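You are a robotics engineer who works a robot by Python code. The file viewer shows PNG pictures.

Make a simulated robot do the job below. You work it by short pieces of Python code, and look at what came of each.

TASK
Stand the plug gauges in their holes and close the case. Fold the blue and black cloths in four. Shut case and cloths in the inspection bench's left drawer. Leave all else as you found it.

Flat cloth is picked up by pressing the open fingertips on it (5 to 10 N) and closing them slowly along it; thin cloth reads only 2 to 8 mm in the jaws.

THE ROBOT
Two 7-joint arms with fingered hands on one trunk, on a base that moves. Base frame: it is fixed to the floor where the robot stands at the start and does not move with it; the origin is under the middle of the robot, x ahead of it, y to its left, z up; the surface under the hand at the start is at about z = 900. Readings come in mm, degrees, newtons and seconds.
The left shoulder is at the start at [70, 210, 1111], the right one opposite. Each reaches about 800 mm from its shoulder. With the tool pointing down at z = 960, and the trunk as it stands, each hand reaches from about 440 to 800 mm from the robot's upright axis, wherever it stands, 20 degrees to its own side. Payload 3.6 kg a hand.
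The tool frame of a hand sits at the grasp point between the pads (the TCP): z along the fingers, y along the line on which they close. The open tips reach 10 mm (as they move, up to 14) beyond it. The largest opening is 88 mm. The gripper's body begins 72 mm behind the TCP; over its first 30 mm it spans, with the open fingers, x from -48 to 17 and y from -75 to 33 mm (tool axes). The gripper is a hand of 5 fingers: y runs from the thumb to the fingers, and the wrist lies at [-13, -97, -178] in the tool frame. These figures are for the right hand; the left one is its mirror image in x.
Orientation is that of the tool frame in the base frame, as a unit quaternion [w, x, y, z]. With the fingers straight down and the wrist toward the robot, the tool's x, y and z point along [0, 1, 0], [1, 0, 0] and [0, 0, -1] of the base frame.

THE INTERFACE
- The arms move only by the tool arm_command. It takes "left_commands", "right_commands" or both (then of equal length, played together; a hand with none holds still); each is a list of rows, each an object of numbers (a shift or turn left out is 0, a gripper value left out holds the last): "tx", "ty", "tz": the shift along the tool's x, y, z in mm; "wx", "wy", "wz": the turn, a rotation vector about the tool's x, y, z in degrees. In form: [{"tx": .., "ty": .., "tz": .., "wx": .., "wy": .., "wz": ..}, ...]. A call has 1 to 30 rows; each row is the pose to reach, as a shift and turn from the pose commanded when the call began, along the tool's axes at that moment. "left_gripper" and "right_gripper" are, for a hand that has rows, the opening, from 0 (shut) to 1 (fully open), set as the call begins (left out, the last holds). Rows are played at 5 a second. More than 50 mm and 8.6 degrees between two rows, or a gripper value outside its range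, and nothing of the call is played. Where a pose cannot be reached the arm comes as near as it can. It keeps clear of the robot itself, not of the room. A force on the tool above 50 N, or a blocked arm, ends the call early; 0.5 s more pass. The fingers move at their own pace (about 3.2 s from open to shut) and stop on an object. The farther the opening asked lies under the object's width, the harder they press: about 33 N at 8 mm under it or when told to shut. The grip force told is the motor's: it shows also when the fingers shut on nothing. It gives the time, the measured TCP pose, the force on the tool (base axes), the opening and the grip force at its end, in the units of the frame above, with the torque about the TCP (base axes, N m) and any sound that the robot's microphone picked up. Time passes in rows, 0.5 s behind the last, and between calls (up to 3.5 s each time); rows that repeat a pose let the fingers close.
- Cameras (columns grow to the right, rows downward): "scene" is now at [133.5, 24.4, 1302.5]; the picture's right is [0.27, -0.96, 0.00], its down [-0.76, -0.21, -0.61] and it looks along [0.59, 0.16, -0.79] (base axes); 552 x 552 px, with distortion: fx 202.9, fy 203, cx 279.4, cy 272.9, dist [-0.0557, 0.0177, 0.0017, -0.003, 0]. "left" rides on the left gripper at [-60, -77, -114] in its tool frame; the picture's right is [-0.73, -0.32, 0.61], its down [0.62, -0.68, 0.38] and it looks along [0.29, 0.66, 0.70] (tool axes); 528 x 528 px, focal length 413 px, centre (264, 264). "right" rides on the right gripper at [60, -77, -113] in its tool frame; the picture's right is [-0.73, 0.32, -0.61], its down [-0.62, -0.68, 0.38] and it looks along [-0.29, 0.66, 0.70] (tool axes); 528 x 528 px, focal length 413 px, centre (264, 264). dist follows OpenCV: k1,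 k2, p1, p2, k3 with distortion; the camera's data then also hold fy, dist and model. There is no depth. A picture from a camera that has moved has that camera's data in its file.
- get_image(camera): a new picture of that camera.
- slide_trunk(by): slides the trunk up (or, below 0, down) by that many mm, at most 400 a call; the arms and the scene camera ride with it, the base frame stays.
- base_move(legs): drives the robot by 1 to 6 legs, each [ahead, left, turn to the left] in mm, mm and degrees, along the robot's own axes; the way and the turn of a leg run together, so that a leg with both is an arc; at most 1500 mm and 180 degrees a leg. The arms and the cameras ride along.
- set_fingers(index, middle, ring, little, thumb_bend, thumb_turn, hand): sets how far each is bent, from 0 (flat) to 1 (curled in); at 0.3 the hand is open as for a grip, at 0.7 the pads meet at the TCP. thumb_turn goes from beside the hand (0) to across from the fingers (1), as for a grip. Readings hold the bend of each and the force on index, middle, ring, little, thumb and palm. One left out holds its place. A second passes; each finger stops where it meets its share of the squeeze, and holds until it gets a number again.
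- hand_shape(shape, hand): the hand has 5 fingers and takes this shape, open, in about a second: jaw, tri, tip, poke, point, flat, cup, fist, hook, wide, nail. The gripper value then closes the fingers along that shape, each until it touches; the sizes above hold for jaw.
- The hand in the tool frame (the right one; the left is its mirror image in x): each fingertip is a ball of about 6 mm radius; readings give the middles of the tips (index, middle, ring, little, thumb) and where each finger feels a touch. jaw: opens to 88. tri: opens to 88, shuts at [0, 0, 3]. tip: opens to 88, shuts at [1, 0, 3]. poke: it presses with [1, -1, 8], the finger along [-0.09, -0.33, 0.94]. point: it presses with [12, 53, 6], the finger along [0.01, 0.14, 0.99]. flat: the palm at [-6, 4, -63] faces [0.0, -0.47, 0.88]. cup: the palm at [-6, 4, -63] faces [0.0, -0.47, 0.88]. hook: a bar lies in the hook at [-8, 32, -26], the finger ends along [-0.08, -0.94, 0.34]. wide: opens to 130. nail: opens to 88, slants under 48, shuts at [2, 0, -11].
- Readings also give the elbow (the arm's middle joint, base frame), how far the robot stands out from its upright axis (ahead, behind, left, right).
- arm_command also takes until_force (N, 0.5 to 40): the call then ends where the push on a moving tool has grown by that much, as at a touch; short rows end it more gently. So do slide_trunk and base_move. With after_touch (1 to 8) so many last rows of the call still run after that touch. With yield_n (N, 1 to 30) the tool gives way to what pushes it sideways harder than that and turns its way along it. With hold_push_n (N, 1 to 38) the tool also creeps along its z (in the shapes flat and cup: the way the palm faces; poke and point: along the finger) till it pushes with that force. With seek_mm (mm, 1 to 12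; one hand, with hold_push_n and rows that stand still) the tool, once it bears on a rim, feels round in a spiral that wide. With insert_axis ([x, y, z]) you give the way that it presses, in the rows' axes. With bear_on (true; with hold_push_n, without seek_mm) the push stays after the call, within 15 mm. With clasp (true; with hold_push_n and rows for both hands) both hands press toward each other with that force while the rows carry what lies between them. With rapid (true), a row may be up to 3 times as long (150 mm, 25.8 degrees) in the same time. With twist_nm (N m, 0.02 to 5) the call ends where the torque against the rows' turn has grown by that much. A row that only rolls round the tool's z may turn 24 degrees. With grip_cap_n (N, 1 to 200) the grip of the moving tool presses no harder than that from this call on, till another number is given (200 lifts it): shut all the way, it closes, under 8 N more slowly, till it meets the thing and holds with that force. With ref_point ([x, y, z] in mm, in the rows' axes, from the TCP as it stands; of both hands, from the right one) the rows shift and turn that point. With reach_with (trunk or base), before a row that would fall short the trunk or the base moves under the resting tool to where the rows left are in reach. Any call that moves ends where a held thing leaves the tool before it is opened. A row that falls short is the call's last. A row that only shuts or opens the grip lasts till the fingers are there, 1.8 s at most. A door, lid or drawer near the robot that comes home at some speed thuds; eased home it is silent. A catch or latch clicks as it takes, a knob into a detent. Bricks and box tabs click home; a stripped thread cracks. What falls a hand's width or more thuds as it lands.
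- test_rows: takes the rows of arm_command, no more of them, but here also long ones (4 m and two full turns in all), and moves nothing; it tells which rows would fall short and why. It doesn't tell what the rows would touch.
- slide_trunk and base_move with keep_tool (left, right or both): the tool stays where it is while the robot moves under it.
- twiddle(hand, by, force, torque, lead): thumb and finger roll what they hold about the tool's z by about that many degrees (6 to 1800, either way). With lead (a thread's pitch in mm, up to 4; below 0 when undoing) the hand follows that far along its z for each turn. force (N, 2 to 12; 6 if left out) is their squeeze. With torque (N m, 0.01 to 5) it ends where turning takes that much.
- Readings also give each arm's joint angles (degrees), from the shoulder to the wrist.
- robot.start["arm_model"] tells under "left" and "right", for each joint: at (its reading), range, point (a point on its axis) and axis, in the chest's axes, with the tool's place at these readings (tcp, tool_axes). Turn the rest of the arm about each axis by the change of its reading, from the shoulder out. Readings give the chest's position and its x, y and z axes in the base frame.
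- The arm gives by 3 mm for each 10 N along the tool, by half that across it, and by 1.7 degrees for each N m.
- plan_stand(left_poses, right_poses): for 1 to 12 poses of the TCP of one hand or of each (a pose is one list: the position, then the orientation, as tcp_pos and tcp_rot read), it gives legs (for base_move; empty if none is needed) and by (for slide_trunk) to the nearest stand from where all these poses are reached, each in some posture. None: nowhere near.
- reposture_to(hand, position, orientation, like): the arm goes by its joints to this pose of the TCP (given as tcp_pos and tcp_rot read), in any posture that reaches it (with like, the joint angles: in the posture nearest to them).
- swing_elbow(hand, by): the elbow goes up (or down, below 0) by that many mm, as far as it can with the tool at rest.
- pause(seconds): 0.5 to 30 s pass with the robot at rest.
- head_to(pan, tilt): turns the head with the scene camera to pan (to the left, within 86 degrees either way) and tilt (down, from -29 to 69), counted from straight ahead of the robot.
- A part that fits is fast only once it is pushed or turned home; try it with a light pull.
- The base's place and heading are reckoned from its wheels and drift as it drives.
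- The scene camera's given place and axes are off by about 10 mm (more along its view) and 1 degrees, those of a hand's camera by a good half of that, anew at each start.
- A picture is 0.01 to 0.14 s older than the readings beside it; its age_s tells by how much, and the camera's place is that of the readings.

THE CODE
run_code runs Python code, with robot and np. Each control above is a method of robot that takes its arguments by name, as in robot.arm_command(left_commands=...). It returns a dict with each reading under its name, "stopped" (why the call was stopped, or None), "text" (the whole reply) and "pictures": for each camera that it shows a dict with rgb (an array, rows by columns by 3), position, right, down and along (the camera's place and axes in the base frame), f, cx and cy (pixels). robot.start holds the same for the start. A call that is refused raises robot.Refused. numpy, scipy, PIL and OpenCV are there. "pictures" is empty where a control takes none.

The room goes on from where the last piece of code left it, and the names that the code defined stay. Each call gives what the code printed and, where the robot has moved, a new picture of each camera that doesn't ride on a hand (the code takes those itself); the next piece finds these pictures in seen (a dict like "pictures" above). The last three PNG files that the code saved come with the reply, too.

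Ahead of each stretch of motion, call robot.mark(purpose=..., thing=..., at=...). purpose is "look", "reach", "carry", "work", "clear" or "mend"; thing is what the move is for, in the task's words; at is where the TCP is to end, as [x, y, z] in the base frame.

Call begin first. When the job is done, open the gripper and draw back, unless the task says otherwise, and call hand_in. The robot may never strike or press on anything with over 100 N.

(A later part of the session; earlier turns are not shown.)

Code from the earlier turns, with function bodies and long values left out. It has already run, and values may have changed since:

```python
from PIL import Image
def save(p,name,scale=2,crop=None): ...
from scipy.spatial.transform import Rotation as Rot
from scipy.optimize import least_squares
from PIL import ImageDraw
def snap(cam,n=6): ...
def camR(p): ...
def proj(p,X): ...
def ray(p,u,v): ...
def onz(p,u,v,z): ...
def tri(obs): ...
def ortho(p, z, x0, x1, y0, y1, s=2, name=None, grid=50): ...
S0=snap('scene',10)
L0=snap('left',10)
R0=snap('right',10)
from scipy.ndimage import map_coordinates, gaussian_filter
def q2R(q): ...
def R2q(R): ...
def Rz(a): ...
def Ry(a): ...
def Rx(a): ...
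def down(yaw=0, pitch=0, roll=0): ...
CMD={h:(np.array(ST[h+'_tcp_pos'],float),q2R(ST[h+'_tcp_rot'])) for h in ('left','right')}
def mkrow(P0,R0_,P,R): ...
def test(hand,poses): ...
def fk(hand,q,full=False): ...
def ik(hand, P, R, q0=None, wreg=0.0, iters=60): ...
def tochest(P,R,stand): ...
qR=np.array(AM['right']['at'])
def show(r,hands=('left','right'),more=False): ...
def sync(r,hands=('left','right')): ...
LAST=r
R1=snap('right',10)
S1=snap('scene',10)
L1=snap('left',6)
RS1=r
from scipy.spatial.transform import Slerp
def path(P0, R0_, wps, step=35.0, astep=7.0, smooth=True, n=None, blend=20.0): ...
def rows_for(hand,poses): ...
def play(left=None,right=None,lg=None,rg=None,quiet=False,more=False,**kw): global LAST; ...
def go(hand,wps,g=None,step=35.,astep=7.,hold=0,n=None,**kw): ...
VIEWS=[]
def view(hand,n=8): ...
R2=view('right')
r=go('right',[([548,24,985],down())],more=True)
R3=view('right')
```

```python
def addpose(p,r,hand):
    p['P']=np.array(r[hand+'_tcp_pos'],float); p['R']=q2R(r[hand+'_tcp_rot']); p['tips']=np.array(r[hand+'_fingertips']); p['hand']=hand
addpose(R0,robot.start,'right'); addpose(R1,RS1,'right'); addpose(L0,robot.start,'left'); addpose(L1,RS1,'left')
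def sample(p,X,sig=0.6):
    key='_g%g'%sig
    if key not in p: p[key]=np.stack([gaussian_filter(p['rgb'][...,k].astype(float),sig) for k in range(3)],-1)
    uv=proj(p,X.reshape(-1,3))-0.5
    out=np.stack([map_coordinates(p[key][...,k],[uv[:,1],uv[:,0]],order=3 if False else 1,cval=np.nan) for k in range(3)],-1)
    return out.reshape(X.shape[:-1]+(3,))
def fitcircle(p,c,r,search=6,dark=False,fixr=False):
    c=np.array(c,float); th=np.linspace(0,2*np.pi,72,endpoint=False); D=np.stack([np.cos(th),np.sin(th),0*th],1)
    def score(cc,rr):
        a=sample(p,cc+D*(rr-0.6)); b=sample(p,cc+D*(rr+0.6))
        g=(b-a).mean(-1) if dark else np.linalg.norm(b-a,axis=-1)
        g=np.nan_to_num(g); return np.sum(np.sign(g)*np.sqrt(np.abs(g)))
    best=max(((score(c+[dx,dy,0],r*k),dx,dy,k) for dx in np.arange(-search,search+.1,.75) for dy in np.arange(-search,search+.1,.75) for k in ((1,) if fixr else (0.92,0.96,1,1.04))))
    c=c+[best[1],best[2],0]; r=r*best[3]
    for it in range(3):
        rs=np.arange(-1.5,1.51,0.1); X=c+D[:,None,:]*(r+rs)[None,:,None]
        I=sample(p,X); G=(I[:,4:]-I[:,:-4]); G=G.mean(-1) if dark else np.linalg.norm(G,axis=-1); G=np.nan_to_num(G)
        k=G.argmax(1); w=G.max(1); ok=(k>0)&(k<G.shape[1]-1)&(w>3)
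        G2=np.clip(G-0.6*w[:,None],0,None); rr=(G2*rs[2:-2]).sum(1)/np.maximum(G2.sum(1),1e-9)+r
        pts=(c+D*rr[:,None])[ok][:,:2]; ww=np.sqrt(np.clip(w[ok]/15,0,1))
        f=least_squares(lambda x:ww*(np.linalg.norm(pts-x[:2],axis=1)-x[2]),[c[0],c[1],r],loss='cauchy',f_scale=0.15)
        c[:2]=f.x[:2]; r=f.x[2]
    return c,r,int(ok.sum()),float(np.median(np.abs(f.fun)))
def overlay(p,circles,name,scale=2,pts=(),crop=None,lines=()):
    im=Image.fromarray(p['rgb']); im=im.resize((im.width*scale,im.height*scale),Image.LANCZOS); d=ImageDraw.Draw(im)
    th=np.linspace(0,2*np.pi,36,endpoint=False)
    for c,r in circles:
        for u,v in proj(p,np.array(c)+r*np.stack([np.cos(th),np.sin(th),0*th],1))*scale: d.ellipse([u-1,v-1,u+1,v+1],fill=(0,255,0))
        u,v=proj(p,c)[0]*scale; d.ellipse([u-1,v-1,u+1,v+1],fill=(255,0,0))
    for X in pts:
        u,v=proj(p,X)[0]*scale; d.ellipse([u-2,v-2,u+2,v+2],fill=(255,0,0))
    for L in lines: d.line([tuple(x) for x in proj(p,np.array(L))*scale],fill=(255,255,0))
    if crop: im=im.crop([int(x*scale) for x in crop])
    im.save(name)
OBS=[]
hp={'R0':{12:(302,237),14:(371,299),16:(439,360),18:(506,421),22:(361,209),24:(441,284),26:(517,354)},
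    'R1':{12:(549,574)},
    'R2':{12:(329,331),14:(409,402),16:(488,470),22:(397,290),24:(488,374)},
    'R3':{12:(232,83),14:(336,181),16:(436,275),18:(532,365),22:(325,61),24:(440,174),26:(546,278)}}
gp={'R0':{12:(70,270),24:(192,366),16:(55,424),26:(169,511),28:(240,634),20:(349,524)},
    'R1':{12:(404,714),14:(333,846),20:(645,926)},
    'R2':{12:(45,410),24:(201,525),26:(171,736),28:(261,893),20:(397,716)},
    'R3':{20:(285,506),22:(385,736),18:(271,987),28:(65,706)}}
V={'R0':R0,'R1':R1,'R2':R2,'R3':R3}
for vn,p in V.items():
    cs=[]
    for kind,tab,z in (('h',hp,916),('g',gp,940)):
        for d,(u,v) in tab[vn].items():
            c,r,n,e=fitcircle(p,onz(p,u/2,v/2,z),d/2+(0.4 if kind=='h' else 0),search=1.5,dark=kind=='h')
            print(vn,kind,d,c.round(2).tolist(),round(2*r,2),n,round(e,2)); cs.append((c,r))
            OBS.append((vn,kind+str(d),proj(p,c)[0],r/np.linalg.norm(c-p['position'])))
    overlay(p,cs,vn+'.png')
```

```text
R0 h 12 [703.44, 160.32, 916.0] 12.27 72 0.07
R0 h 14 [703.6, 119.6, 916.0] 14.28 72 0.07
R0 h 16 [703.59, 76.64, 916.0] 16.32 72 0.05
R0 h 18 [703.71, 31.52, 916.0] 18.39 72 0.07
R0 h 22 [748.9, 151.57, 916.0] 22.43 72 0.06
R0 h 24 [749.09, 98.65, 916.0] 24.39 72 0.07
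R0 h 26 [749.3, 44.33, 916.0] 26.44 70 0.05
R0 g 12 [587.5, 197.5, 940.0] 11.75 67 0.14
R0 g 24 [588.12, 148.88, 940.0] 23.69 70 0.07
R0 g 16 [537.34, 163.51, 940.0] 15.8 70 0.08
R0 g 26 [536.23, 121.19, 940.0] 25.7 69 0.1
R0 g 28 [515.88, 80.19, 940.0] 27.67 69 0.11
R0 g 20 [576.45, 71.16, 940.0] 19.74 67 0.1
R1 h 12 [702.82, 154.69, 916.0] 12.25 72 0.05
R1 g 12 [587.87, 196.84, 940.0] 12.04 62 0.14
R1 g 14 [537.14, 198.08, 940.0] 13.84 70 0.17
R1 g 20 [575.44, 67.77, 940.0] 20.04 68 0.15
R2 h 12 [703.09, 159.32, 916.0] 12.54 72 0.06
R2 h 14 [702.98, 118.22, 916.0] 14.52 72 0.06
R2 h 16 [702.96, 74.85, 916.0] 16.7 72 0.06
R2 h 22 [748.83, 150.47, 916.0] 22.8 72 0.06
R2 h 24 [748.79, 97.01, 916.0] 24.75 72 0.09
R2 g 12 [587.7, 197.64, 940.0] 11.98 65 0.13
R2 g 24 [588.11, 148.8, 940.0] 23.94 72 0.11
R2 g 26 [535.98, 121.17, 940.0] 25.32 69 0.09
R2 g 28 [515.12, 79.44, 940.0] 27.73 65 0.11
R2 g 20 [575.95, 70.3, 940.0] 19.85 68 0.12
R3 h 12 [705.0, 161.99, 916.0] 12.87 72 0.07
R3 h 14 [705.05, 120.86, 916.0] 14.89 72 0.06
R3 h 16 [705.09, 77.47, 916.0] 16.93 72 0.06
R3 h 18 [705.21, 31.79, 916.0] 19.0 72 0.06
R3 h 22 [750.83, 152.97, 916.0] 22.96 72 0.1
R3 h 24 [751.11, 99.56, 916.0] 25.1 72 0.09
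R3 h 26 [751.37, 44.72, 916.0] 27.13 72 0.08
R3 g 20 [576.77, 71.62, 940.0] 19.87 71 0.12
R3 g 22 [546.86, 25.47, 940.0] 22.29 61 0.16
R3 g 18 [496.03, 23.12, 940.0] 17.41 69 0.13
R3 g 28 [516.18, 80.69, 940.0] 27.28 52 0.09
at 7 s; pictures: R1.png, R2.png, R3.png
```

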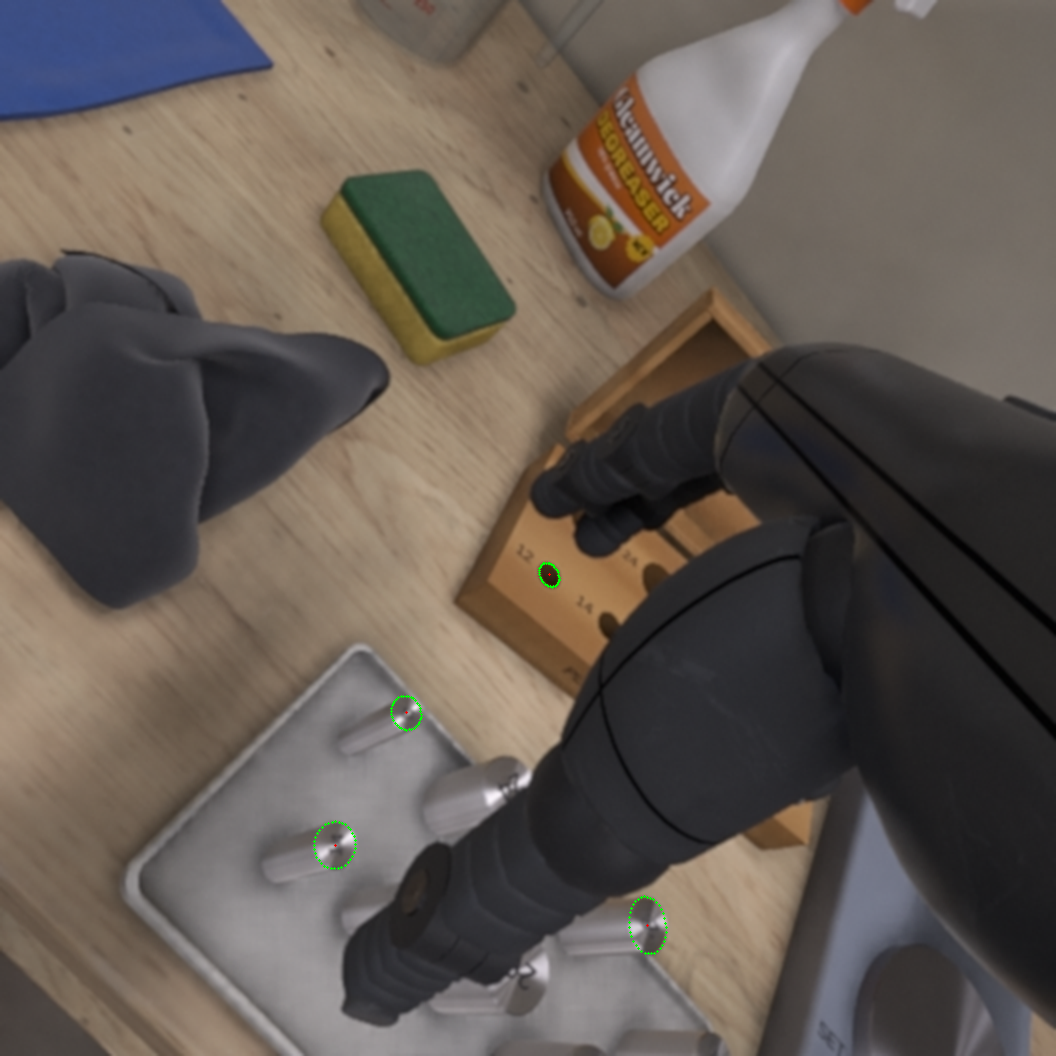

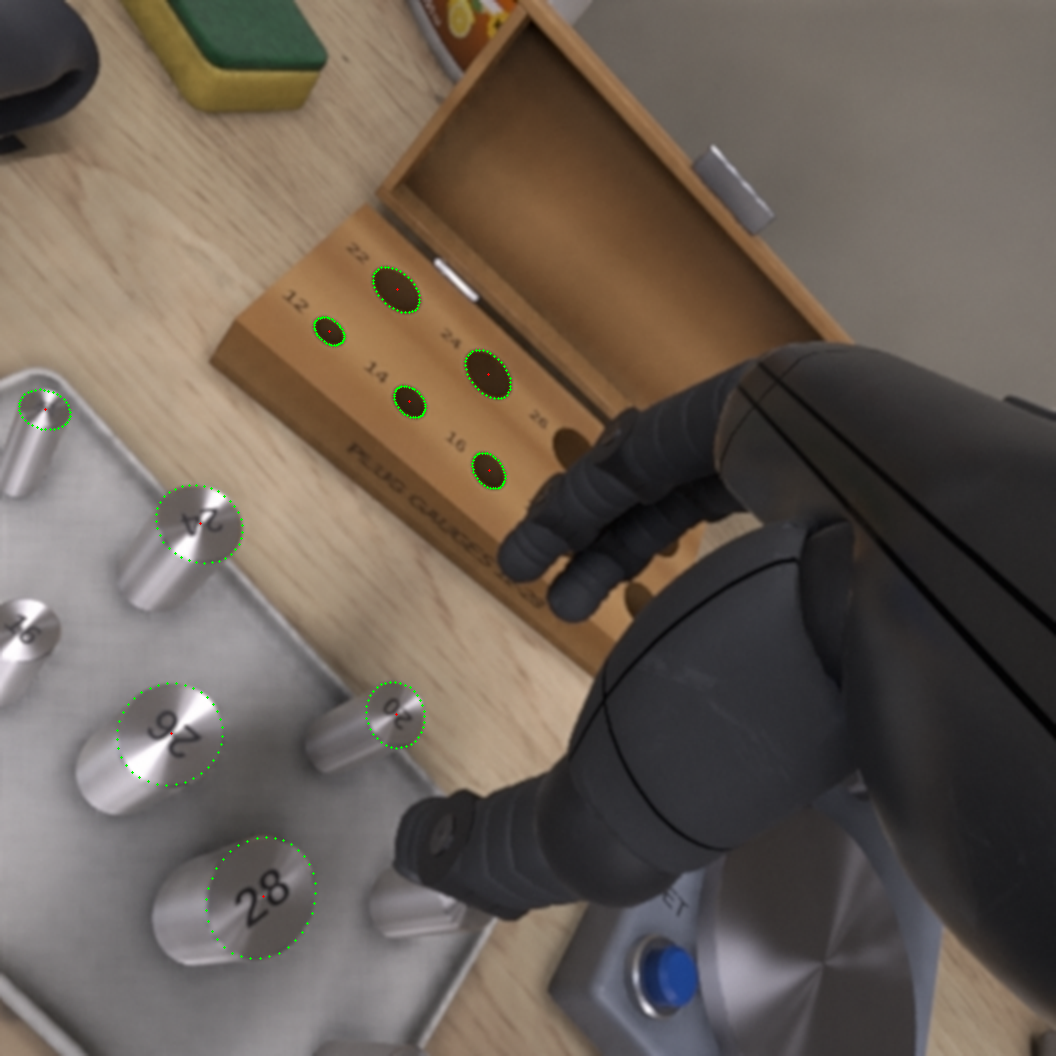

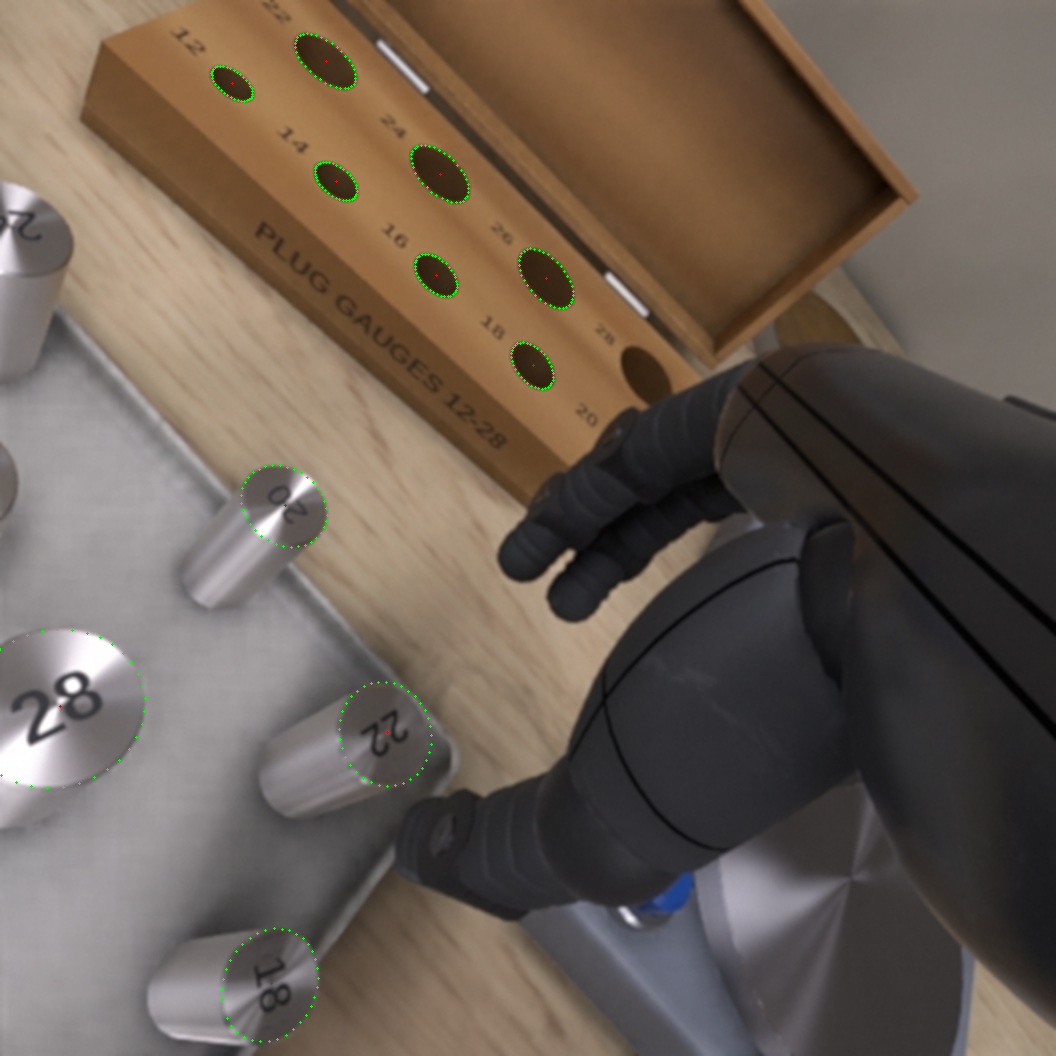

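```python
def tipsoverlay(p,name,crop=(150,200,380,528),scale=4):
    im=Image.fromarray(np.clip(255*(p['rgb']/255.)**0.6,0,255).astype(np.uint8)); im=im.resize((im.width*scale,im.height*scale),Image.LANCZOS); d=ImageDraw.Draw(im)
    for t in p['tips']:
        X=p['P']+p['R']@t; u,v=proj(p,X)[0]*scale; dep=(X-p['position'])@p['along']; rr=6*p['f']/dep*scale
        d.ellipse([u-rr,v-rr,u+rr,v+rr],outline=(0,255,0)); print(t,(u/scale).round(1),(v/scale).round(1),round(rr/scale,1))
    im.crop([int(x*scale) for x in crop]).save(name)
for p in (R0,R1,R2,R3):
    print(p['R'].T@(p['position']-p['P']), (camR(p)@p['R']).round(4).tolist())
tipsoverlay(R3,'t3.png'); tipsoverlay(R1,'t1.png')
```

```text
[  59.7  -77.8 -113.3] [[-0.7259, 0.3215, -0.6081], [-0.6239, -0.6798, 0.3854], [-0.2895, 0.6592, 0.694]]
[  59.6  -77.8 -113.3] [[-0.7262, 0.321, -0.6079], [-0.6239, -0.6795, 0.3863], [-0.2891, 0.6597, 0.6937]]
[  59.6  -78.  -113.2] [[-0.7262, 0.3213, -0.6078], [-0.624, -0.6795, 0.3862], [-0.2889, 0.6596, 0.6938]]
[  59.5  -77.8 -113.3] [[-0.7258, 0.3224, -0.6077], [-0.6243, -0.6797, 0.385], [-0.2889, 0.6589, 0.6945]]
[ 6.7 29.8  4.1] 268.1 276.3 14.8
[-7.6 30.   2.5] 295.6 295.8 14.5
[-21.1  -6.7 -46.9] 409.9 361.8 21.3
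[-30.   -6.8 -51.3] 443.0 376.2 21.4
[  0.7 -30.1   3.7] 222.5 420.9 19.1
[ 6.9 49.3  1.7] 285.2 243.1 13.8
[-6.5 50.1  2.8] 305.6 262.2 13.5
[-21.7  -6.3 -42.8] 399.3 365.5 20.7
[-31.1  -7.9 -47.2] 432.2 385.0 21.0
[  0.1 -50.7   1.2] 200.4 490.9 21.6
at 7 s; pictures: t3.png, t1.png
```

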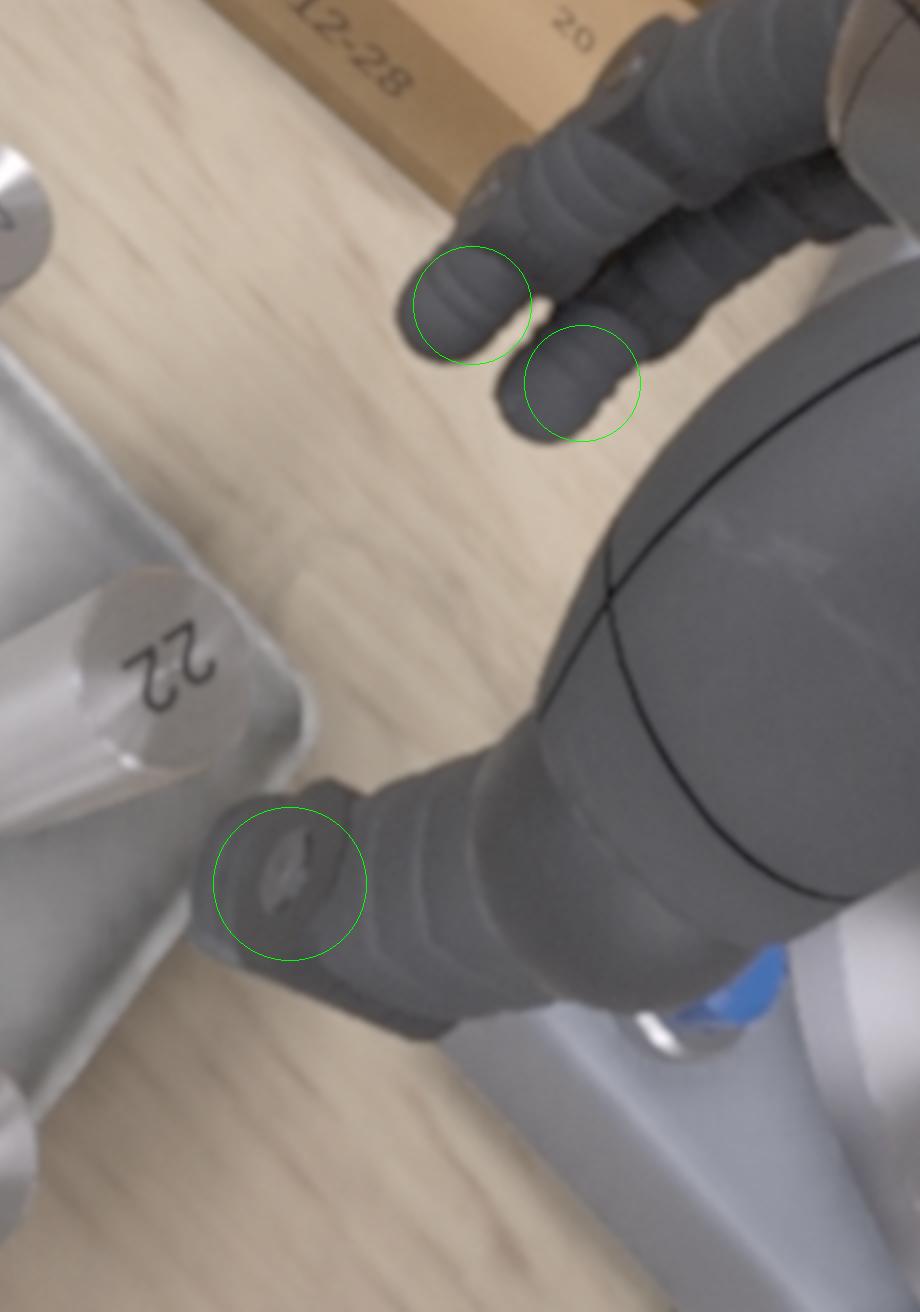

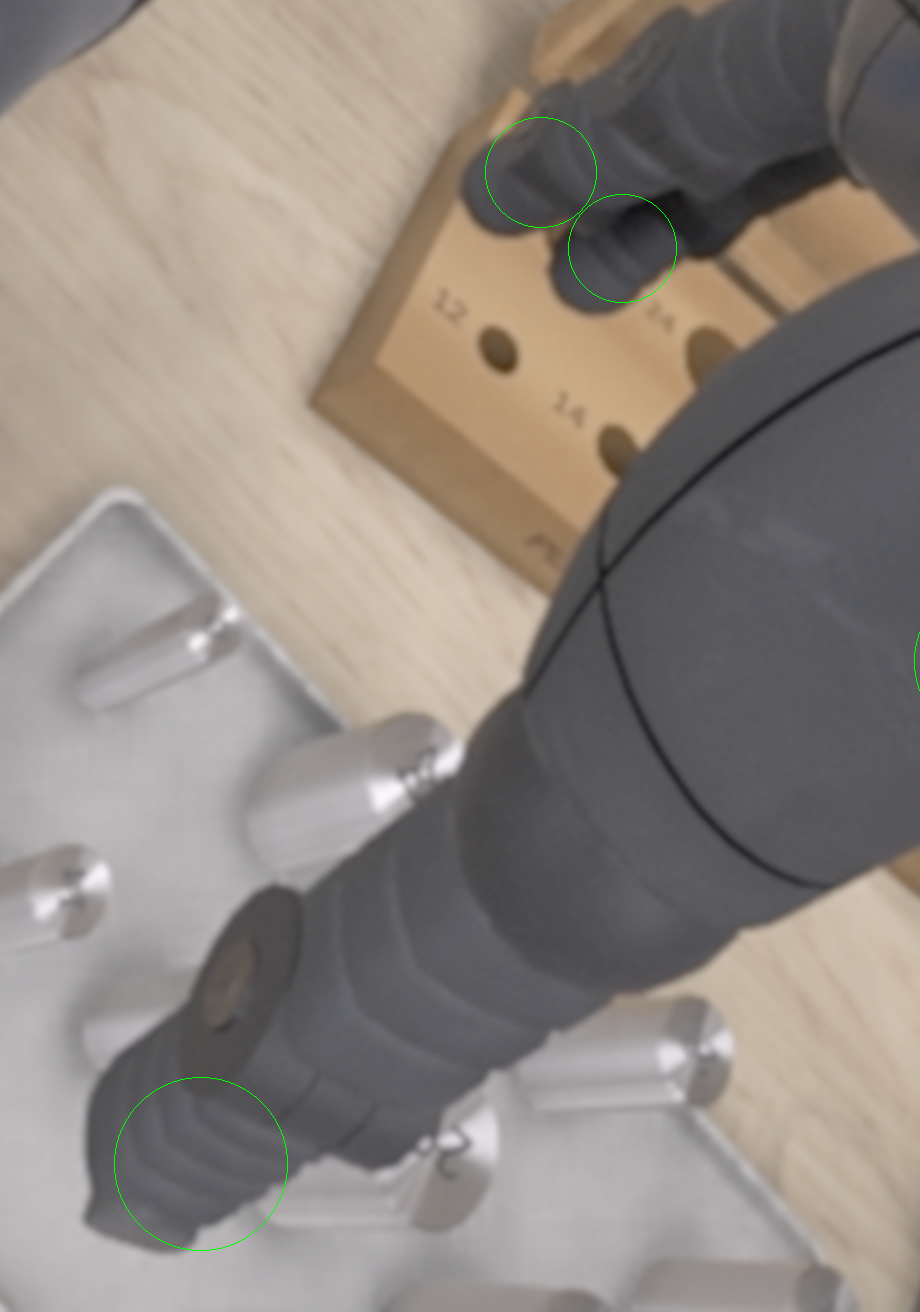

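```python
CAL={'right':np.zeros(6),'left':np.zeros(6),'scene':np.zeros(6)}
def corr(p,c=None,base=None):
    # returns picture with corrected camera pose; c=(rotvec deg in camera axes, shift mm in camera axes)
    raw=p.get('raw',p)
    if c is None: c=CAL[raw.get('hand','scene')]
    M=camR(raw); u,s,vt=np.linalg.svd(M); M=u@vt
    q=dict(p); q['raw']=raw
    pos=np.asarray(raw['position'])+M.T@c[3:]; M2=Rot.from_rotvec(np.radians(c[:3])).as_matrix()@M
    if base is not None:
        Rb=Rz(base[2]); pos=Rb@pos+np.array([base[0],base[1],0]); M2=M2@Rb.T
    q['position']=pos; q['right'],q['down'],q['along']=M2
    return q
TIPOBS=[('R3',0,(262,278.3)),('R3',1,(287,298)),('R1',0,(277.5,246.8)),('R1',1,(299.3,266.5))]
def bundle(OBS,V,TIPOBS,extra=None,verbose=True,tipw=1/3.):
    names=sorted({o[1] for o in OBS}); vns=list(V)
    x0=[0]*6+[0]*3+[916,940]
    for n in names:
        o=[o for o in OBS if o[1]==n][0]; x0+=list(onz(V[o[0]],*o[2],916 if n[0]=='h' else 940)[:2])
    x0+=[0]*(6*len(vns))
    def unpack(x):
        X={n:np.array([x[11+2*i],x[12+2*i],x[9] if n[0]=='h' else x[10]]) for i,n in enumerate(names)}
        k=11+2*len(names)
        C={vn:corr(V[vn],x[:6]+x[k+6*i:k+6*i+6],x[6:9] if vn=='R0' else None) for i,vn in enumerate(vns)}
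        return X,C,x[k:]
    def res(x):
        X,C,d=unpack(x); r=[]
        for vn,n,uv,ar in OBS:
            r+=list((proj(C[vn],X[n])[0]-uv)/(0.15 if n[0]=='h' else 0.5))
        for vn,i,uv in TIPOBS:
            p=V[vn]; r+=list((proj(corr(p,x[:6]),p['P']+p['R']@p['tips'][i])[0]-uv)*tipw)
        r+=list(x[:3]/0.6)+list(x[3:6]/3.5)+[x[6]/3,x[7]/3,x[8]/0.3]
        r+=list((d.reshape(-1,6)/np.array([.05,.05,.05,.3,.3,.3])).ravel())
        if extra: r+=extra(x,X,C)
        return np.array(r)
    f=least_squares(res,x0,loss='soft_l1'); X,C,d=unpack(f.x)
    cov=np.linalg.inv(f.jac.T@f.jac); sd=np.sqrt(np.diag(cov))
    if verbose:
        print('cam',f.x[:6].round(2).tolist(),sd[:6].round(2).tolist(),'base',f.x[6:9].round(2).tolist(),'z',f.x[9:11],sd[9:11],'cost',round(f.cost,1))
        for n in names: print(n,X[n].round(2).tolist(),[round(2*o[3]*np.linalg.norm(X[n]-C[o[0]]['position']),2) for o in OBS if o[1]==n])
        print(d.reshape(-1,6).round(2).tolist())
    return f,X,C
f,X,C=bundle(OBS,V,TIPOBS)
```

```text
cam [-0.79, 0.33, -0.31, 3.94, 1.07, -0.66] [0.18, 0.24, 0.2, 1.02, 0.85, 3.43] base [-0.84, -0.19, -0.1] z [926.5 943.7] [2.5 2.5] cost 3.7
g12 [589.67, 197.84, 943.68] [np.float64(11.82), np.float64(11.97), np.float64(12.0)]
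g14 [539.37, 198.96, 943.68] [np.float64(13.75)]
g16 [538.83, 163.21, 943.68] [np.float64(15.83)]
g18 [497.44, 22.48, 943.68] [np.float64(17.23)]
g20 [577.8, 70.88, 943.68] [np.float64(19.72), np.float64(19.82), np.float64(19.73), np.float64(19.81)]
g22 [547.94, 25.0, 943.68] [np.float64(22.12)]
g24 [589.97, 148.85, 943.68] [np.float64(23.76), np.float64(23.92)]
g26 [537.76, 120.92, 943.68] [np.float64(25.71), np.float64(25.2)]
g28 [517.21, 79.58, 943.68] [np.float64(27.6), np.float64(27.52), np.float64(27.14)]
h12 [699.17, 160.04, 926.51] [np.float64(12.04), np.float64(11.91), np.float64(12.23), np.float64(12.5)]
h14 [698.9, 120.01, 926.51] [np.float64(13.99), np.float64(14.13), np.float64(14.42)]
h16 [698.59, 77.97, 926.51] [np.float64(15.96), np.float64(16.21), np.float64(16.35)]
h18 [698.31, 33.98, 926.51] [np.float64(17.95), np.float64(18.3)]
h22 [744.16, 151.7, 926.51] [np.float64(22.04), np.float64(22.26), np.float64(22.33)]
h24 [743.78, 99.67, 926.51] [np.float64(23.91), np.float64(24.1), np.float64(24.33)]
h26 [743.45, 46.62, 926.51] [np.float64(25.86), np.float64(26.21)]
[[0.01, 0.01, -0.0, -0.0, 0.01, -0.0], [-0.01, 0.0, 0.0, -0.02, -0.0, -0.01], [-0.0, -0.01, -0.01, 0.03, -0.04, 0.09], [-0.0, 0.0, 0.0, -0.01, 0.04, -0.08]]
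at 7 s; pictures: none, as the robot has not moved
```

```python
CAL['right']=f.x[:6].copy()
G={int(n[1:]):X[n].copy() for n in X if n[0]=='g'}; H={int(n[1:]):X[n].copy() for n in X if n[0]=='h'}
c3=corr(R3)
overlay(c3,[(G[d]-[0,0,dz],d/2) for d in (18,20,22) for dz in (0,42)],'r3.png',3,crop=(50,200,300,528))
robot.mark(purpose='reach',thing='plug gauge 22',at=[548,25,939])
r=go('right',[([548.4,25.6,960],down()),([548.4,25.6,938.5],down())],g=0.46,step=20,more=True); R4=view('right')
overlay(corr(R4),[(G[d],d/2) for d in (18,20,22)]+[(H[d],d/2) for d in H],'r4.png')
```

```text
t 8.8 stopped: None
  right P [547.9  24.2 939.6] z [0.003, 0.0, -1.0] y [1.0, 0.0, 0.003] F [0.4, 0.0, 0.2] gap 38.9 grip 0.0 ff [0.0, 0.0, 0.1, 0.0, 0.0, 0.0]
   q [121.2, 47.4, -124.6, 126.8, -119.3, 62.5, -92.0] elbow [332.0, -240.0, 1214.0] tips [[7.3, 26.3, 2.5], [-7.2, 26.2, 3.0], [-21.1, -6.7, -46.9], [-30.8, -6.7, -52.4], [0.7, -25.8, 3.9]] bend [0.52, 0.52, 0.95, 0.96, 0.53, 1.0] T [0.0, 0.06, 0.01]
  extra {"right joints allow a turn about the tool's z of": [100.0, -50.0]}
at 9 s; pictures: scene, r3.png, r4.png
```

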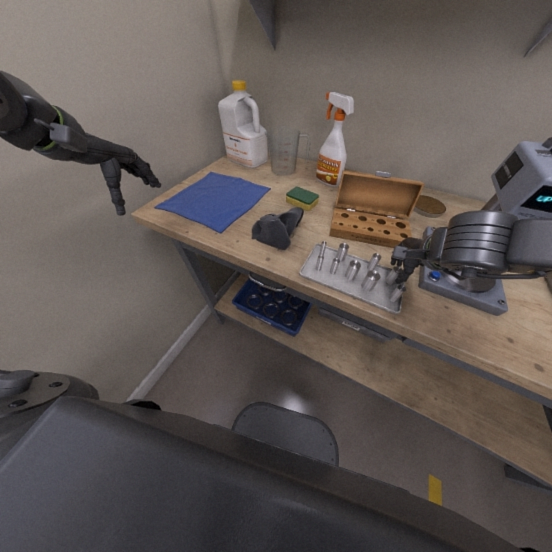

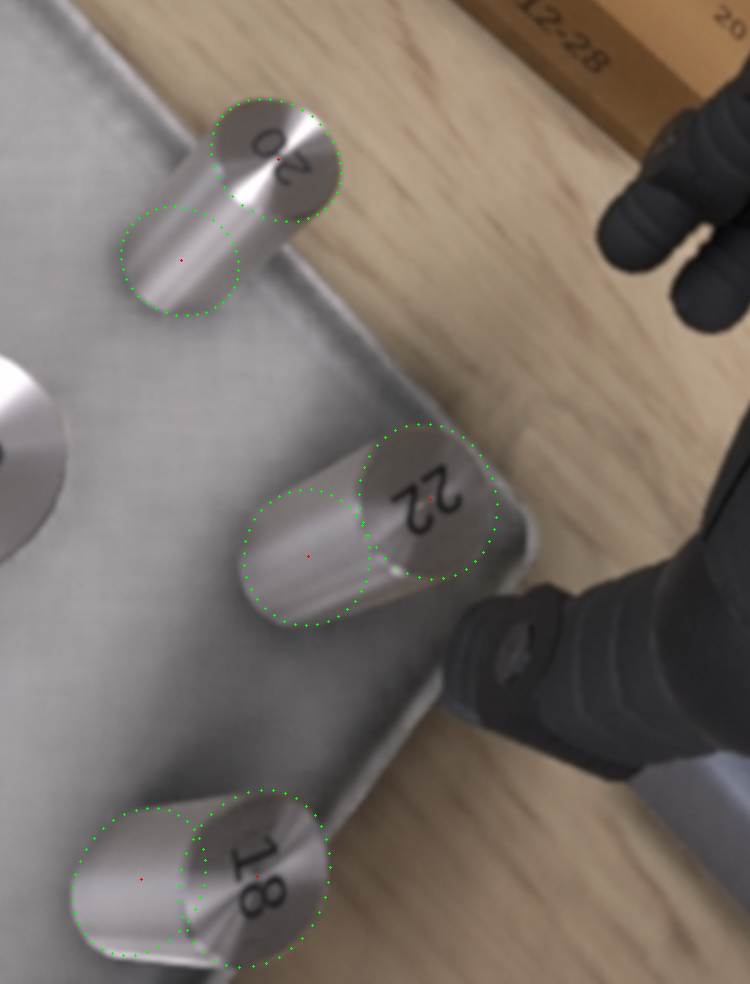

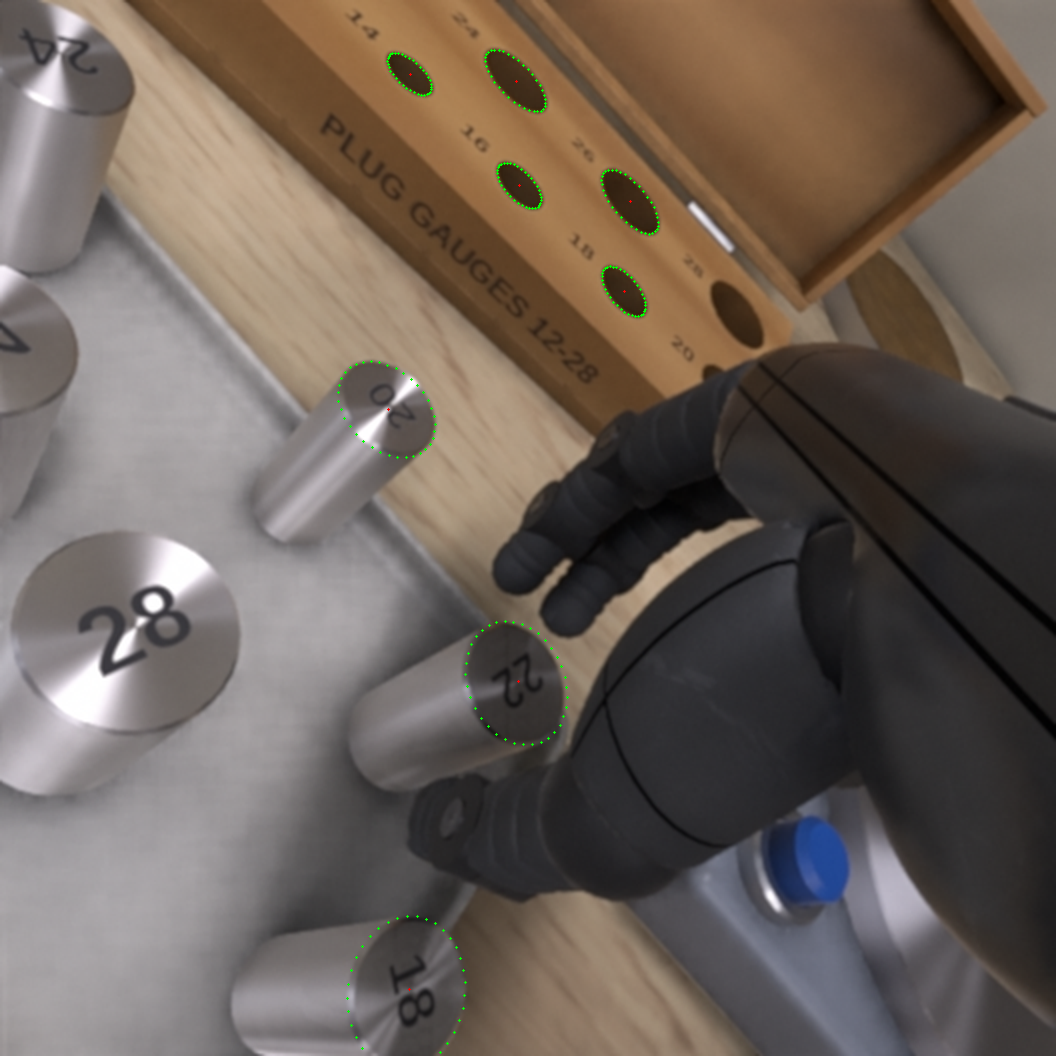

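```python
r=play(right=[CMD['right']],rg=0.0,grip_cap_n=20,more=True); R5=view('right')
overlay(corr(R5),[(G[d]-[0,0,dz],d/2) for d in (22,) for dz in (0,42)],'r5.png',4,crop=(140,250,340,450))
```

```text
t 11.3 stopped: None
  right P [548.1  24.6 939.3] z [0.003, 0.0, -1.0] y [1.0, 0.0, 0.003] F [0.6, -0.1, 0.3] gap 9.2 grip 16.3 ff [7.8, 9.4, 0.0, 0.0, 14.0, 0.0]
   q [121.1, 47.3, -124.6, 126.8, -119.4, 62.6, -91.9] elbow [333.0, -240.0, 1214.0] tips [[9.7, 10.0, 2.3], [-4.9, 5.2, 3.1], [-21.4, -5.8, -51.4], [-30.2, -7.3, -56.0], [-0.4, -18.1, 1.6]] bend [0.66, 0.7, 0.99, 1.0, 0.6, 1.0] T [-0.03, 0.07, 0.01]
  extra {'left_mean force': [-0.34, 0.3, 0.44], 'right_mean force': [0.39, 0.0, 0.26], 'right_touch': [[8.0, 6.3, 3.0], [-1.7, 2.8, 6.9], None, None, [0.9, -14.1, 2.1]], "right joints allow a turn about the tool's z of": [100.0, -50.0]}
at 11 s; pictures: scene, r5.png
```

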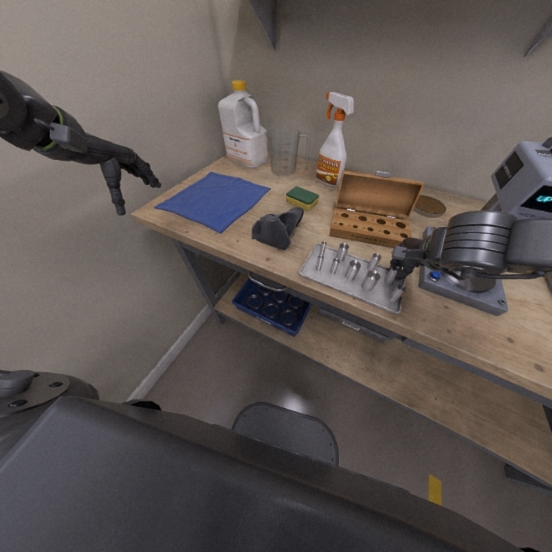

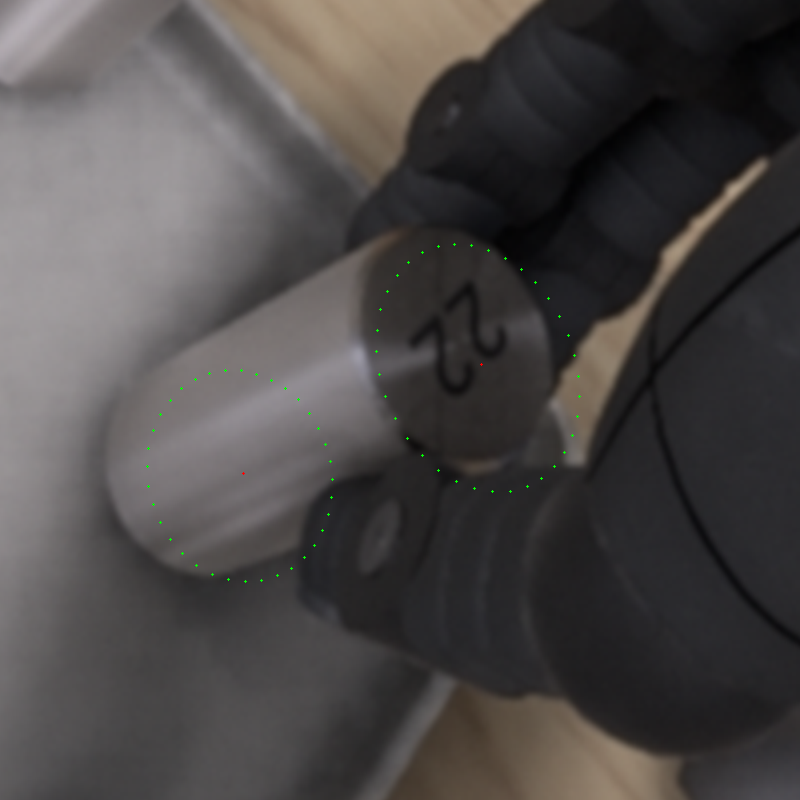

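```python
c0=corr(R0,base=f.x[6:9]); c1=corr(R1); c2=corr(R2); c3=corr(R3); c4=corr(R4); c5=corr(R5)
def T2(*obs): 
    X,e=tri([(p,u/2,v/2) for p,u,v in obs]); return X,np.round(e,1)
print('lid top right outer',T2((c0,781,296),(c3,917,196),(c4,1046,110)))
print('lid top right inner',T2((c0,766,295),(c3,898,195),(c4,1024,106)))
print('lid bottom right',T2((c0,644,414),(c3,715,369),(c4,807,313)))
print('lid bottom left',T2((c0,346,129),(c2,377,193),(c1,563,434)))
print('lid top left',T2((c2,522,3),(c1,713,291)))
print('latch L tip',T2((c0,628,85),(c2,713,146)))
print('latch R tip',T2((c0,683,146),(c2,775,216)))
print('latch L base',T2((c0,611,102),(c2,693,166)))
print('case front left top',T2((c0,223,221),(c2,237,320),(c3,103,42)))
print('case front left bottom',T2((c0,203,261),(c2,211,358),(c3,81,118),(c1,455,601)))
print('case back left top',T2((c0,336,139),(c2,365,203)))
print('case back right top',onz(c4,793/2,327/2,926.5),' front right bottom',onz(c0,553/2,560/2,900))
print('hinge R',T2((c0,578,362),(c3,627,294),(c4,712,227)))
print(fitcircle(c4,[743,-7.4,926.5],14.3,dark=True,search=2))
print(fitcircle(c5,G[22]+[0,3,0],11,search=3))
S5=snap('scene',8); save(S5,'s5.png',6,(370,180,552,320))
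```

```text
lid top right outer (array([ 804.7,  -34.7, 1024.5]), array([0.5, 0.3, 0.7]))
lid top right inner (array([ 800.5,  -28.1, 1020.9]), array([0.6, 0.4, 0.2]))
lid bottom right (array([775.4, -34.2, 932.3]), array([0.9, 0.2, 1. ]))
lid bottom left (array([781.5, 185.1, 927.8]), array([0.6, 0.3, 1. ]))
lid top left (array([ 819. ,  185.4, 1018.6]), array([3.1, 3.1]))
latch L tip (array([ 816.9,   94.2, 1034.3]), array([0., 0.]))
latch R tip (array([ 816.5,   55.1, 1034.3]), array([0., 0.]))
latch L base (array([ 808.4,   95.1, 1026.2]), array([0., 0.]))
case front left top (array([672.8, 185.4, 926.9]), array([0.2, 0.2, 0.1]))
case front left bottom (array([674.5, 185.8, 898.1]), array([0.1, 0.8, 0.6, 0.3]))
case back left top (array([783.4, 186.9, 918.4]), array([0.1, 0.1]))
case back right top [770.4 -34.8 926.5]  front right bottom [671.4 -32.1 900. ]
hinge R (array([773.7,  15.5, 928.5]), array([0.1, 0.2, 0.2]))
(array([743.3,  -8.5, 926.5]), np.float64(14.119322400078065), 70, 0.04577976454090038)
(array([548.3,  27.8, 943.7]), np.float64(10.36760727096525), 70, 0.18407073015775877)
at 11 s; pictures: s5.png
```

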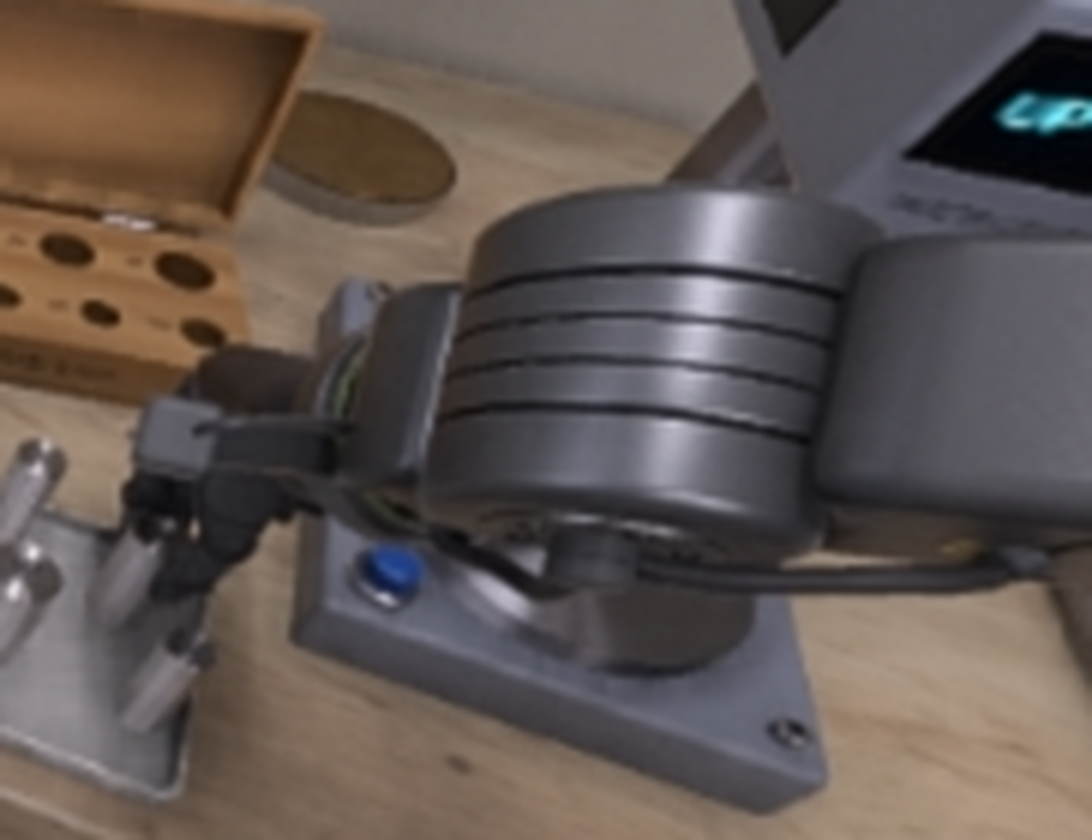

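```python
print('disc',tri([(S0,897/2.2,440/2.2),(S1,1022/2,463/2)]))
print('head front-left-bottom',tri([(S0,868/2.2,399/2.2),(S1,1012/2,430/2)]))
print('head back-left-top',tri([(S0,905/2.2,283/2.2),(S1,1042/2,286/2)]))
print('button',tri([(S0,783/2.2,530/2.2),(S1,870/2,550/2)]), T2((c2,671,977),(c4,815,860)))
def chestT(r):
    return np.array(r['chest position']),np.array(r['chest axes']).T
def armpts(hand,P,R,r=None,q0=None,wreg=0.5):
    r=r or LAST; cp,cR=chestT(r)
    q,e,mg,pts=ik(hand,cR.T@(np.array(P,float)-cp),cR.T@R,q0 if q0 is not None else r[hand+'_joint angles'],wreg,40)
    return q,e,mg,pts@cR.T+cp
cp,cR=chestT(LAST); print(cR@fk('right',LAST['right_joint angles'])[0]+cp, LAST['right_tcp_pos'])
for P in ([748,148,945],[748,-12,945],[748,-12,1000]):
    q,e,mg,pts=armpts('right',P,down()); print(P,q,round(e),round(mg),pts[3],pts[4],pts[5])
```

```text
disc (array([ 584.9, -144.8, 1060.2]), [2.140905970243676, 2.1409059702435402])
head front-left-bottom (array([ 566.5,  -96.5, 1102.5]), [0.39541466435266204, 0.3954146643524771])
head back-left-top (array([ 709.7, -122.4, 1161.6]), [4.632998296672335, 4.632998296672053])
button (array([542.6, -63.4, 951.1]), [0.23931673086691985, 0.23931673086711897]) (array([560.5, -57.9, 941.2]), array([0.2, 0.2]))
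[546.   22.9 939.8] [548.1, 24.6, 939.3]
[748, 148, 945] [ 101.6    9.7 -110.4   60.3 -102.2   57.2 -121.2] 0 24 [ 433.7  -56.4 1162.9] [ 517.6   -6.9 1156.5] [ 651.1  135.4 1122.8]
[748, -12, 945] [ 103.3   31.9 -111.6   71.1 -101.    52.1 -133. ] 0 29 [ 400.8 -170.7 1163.9] [ 492.8 -138.8 1156. ] [ 651.1  -24.6 1122.8]
[748, -12, 1000] [ 108.6   31.3 -110.6   69.5  -95.7   56.6 -137.1] 0 24 [ 396.1 -167.8 1189.4] [ 488.7 -137.1 1191.9] [ 651.1  -24.6 1177.8]
at 11 s; pictures: none, as the robot has not moved
```

```python
save(S1,'a.png',6,(400,110,552,330))
save(S0,'b.png',6,(335,100,520,290))
save(S1,'c.png',6,(230,160,430,330))
```

```text
at 11 s; pictures: a.png, b.png, c.png
```

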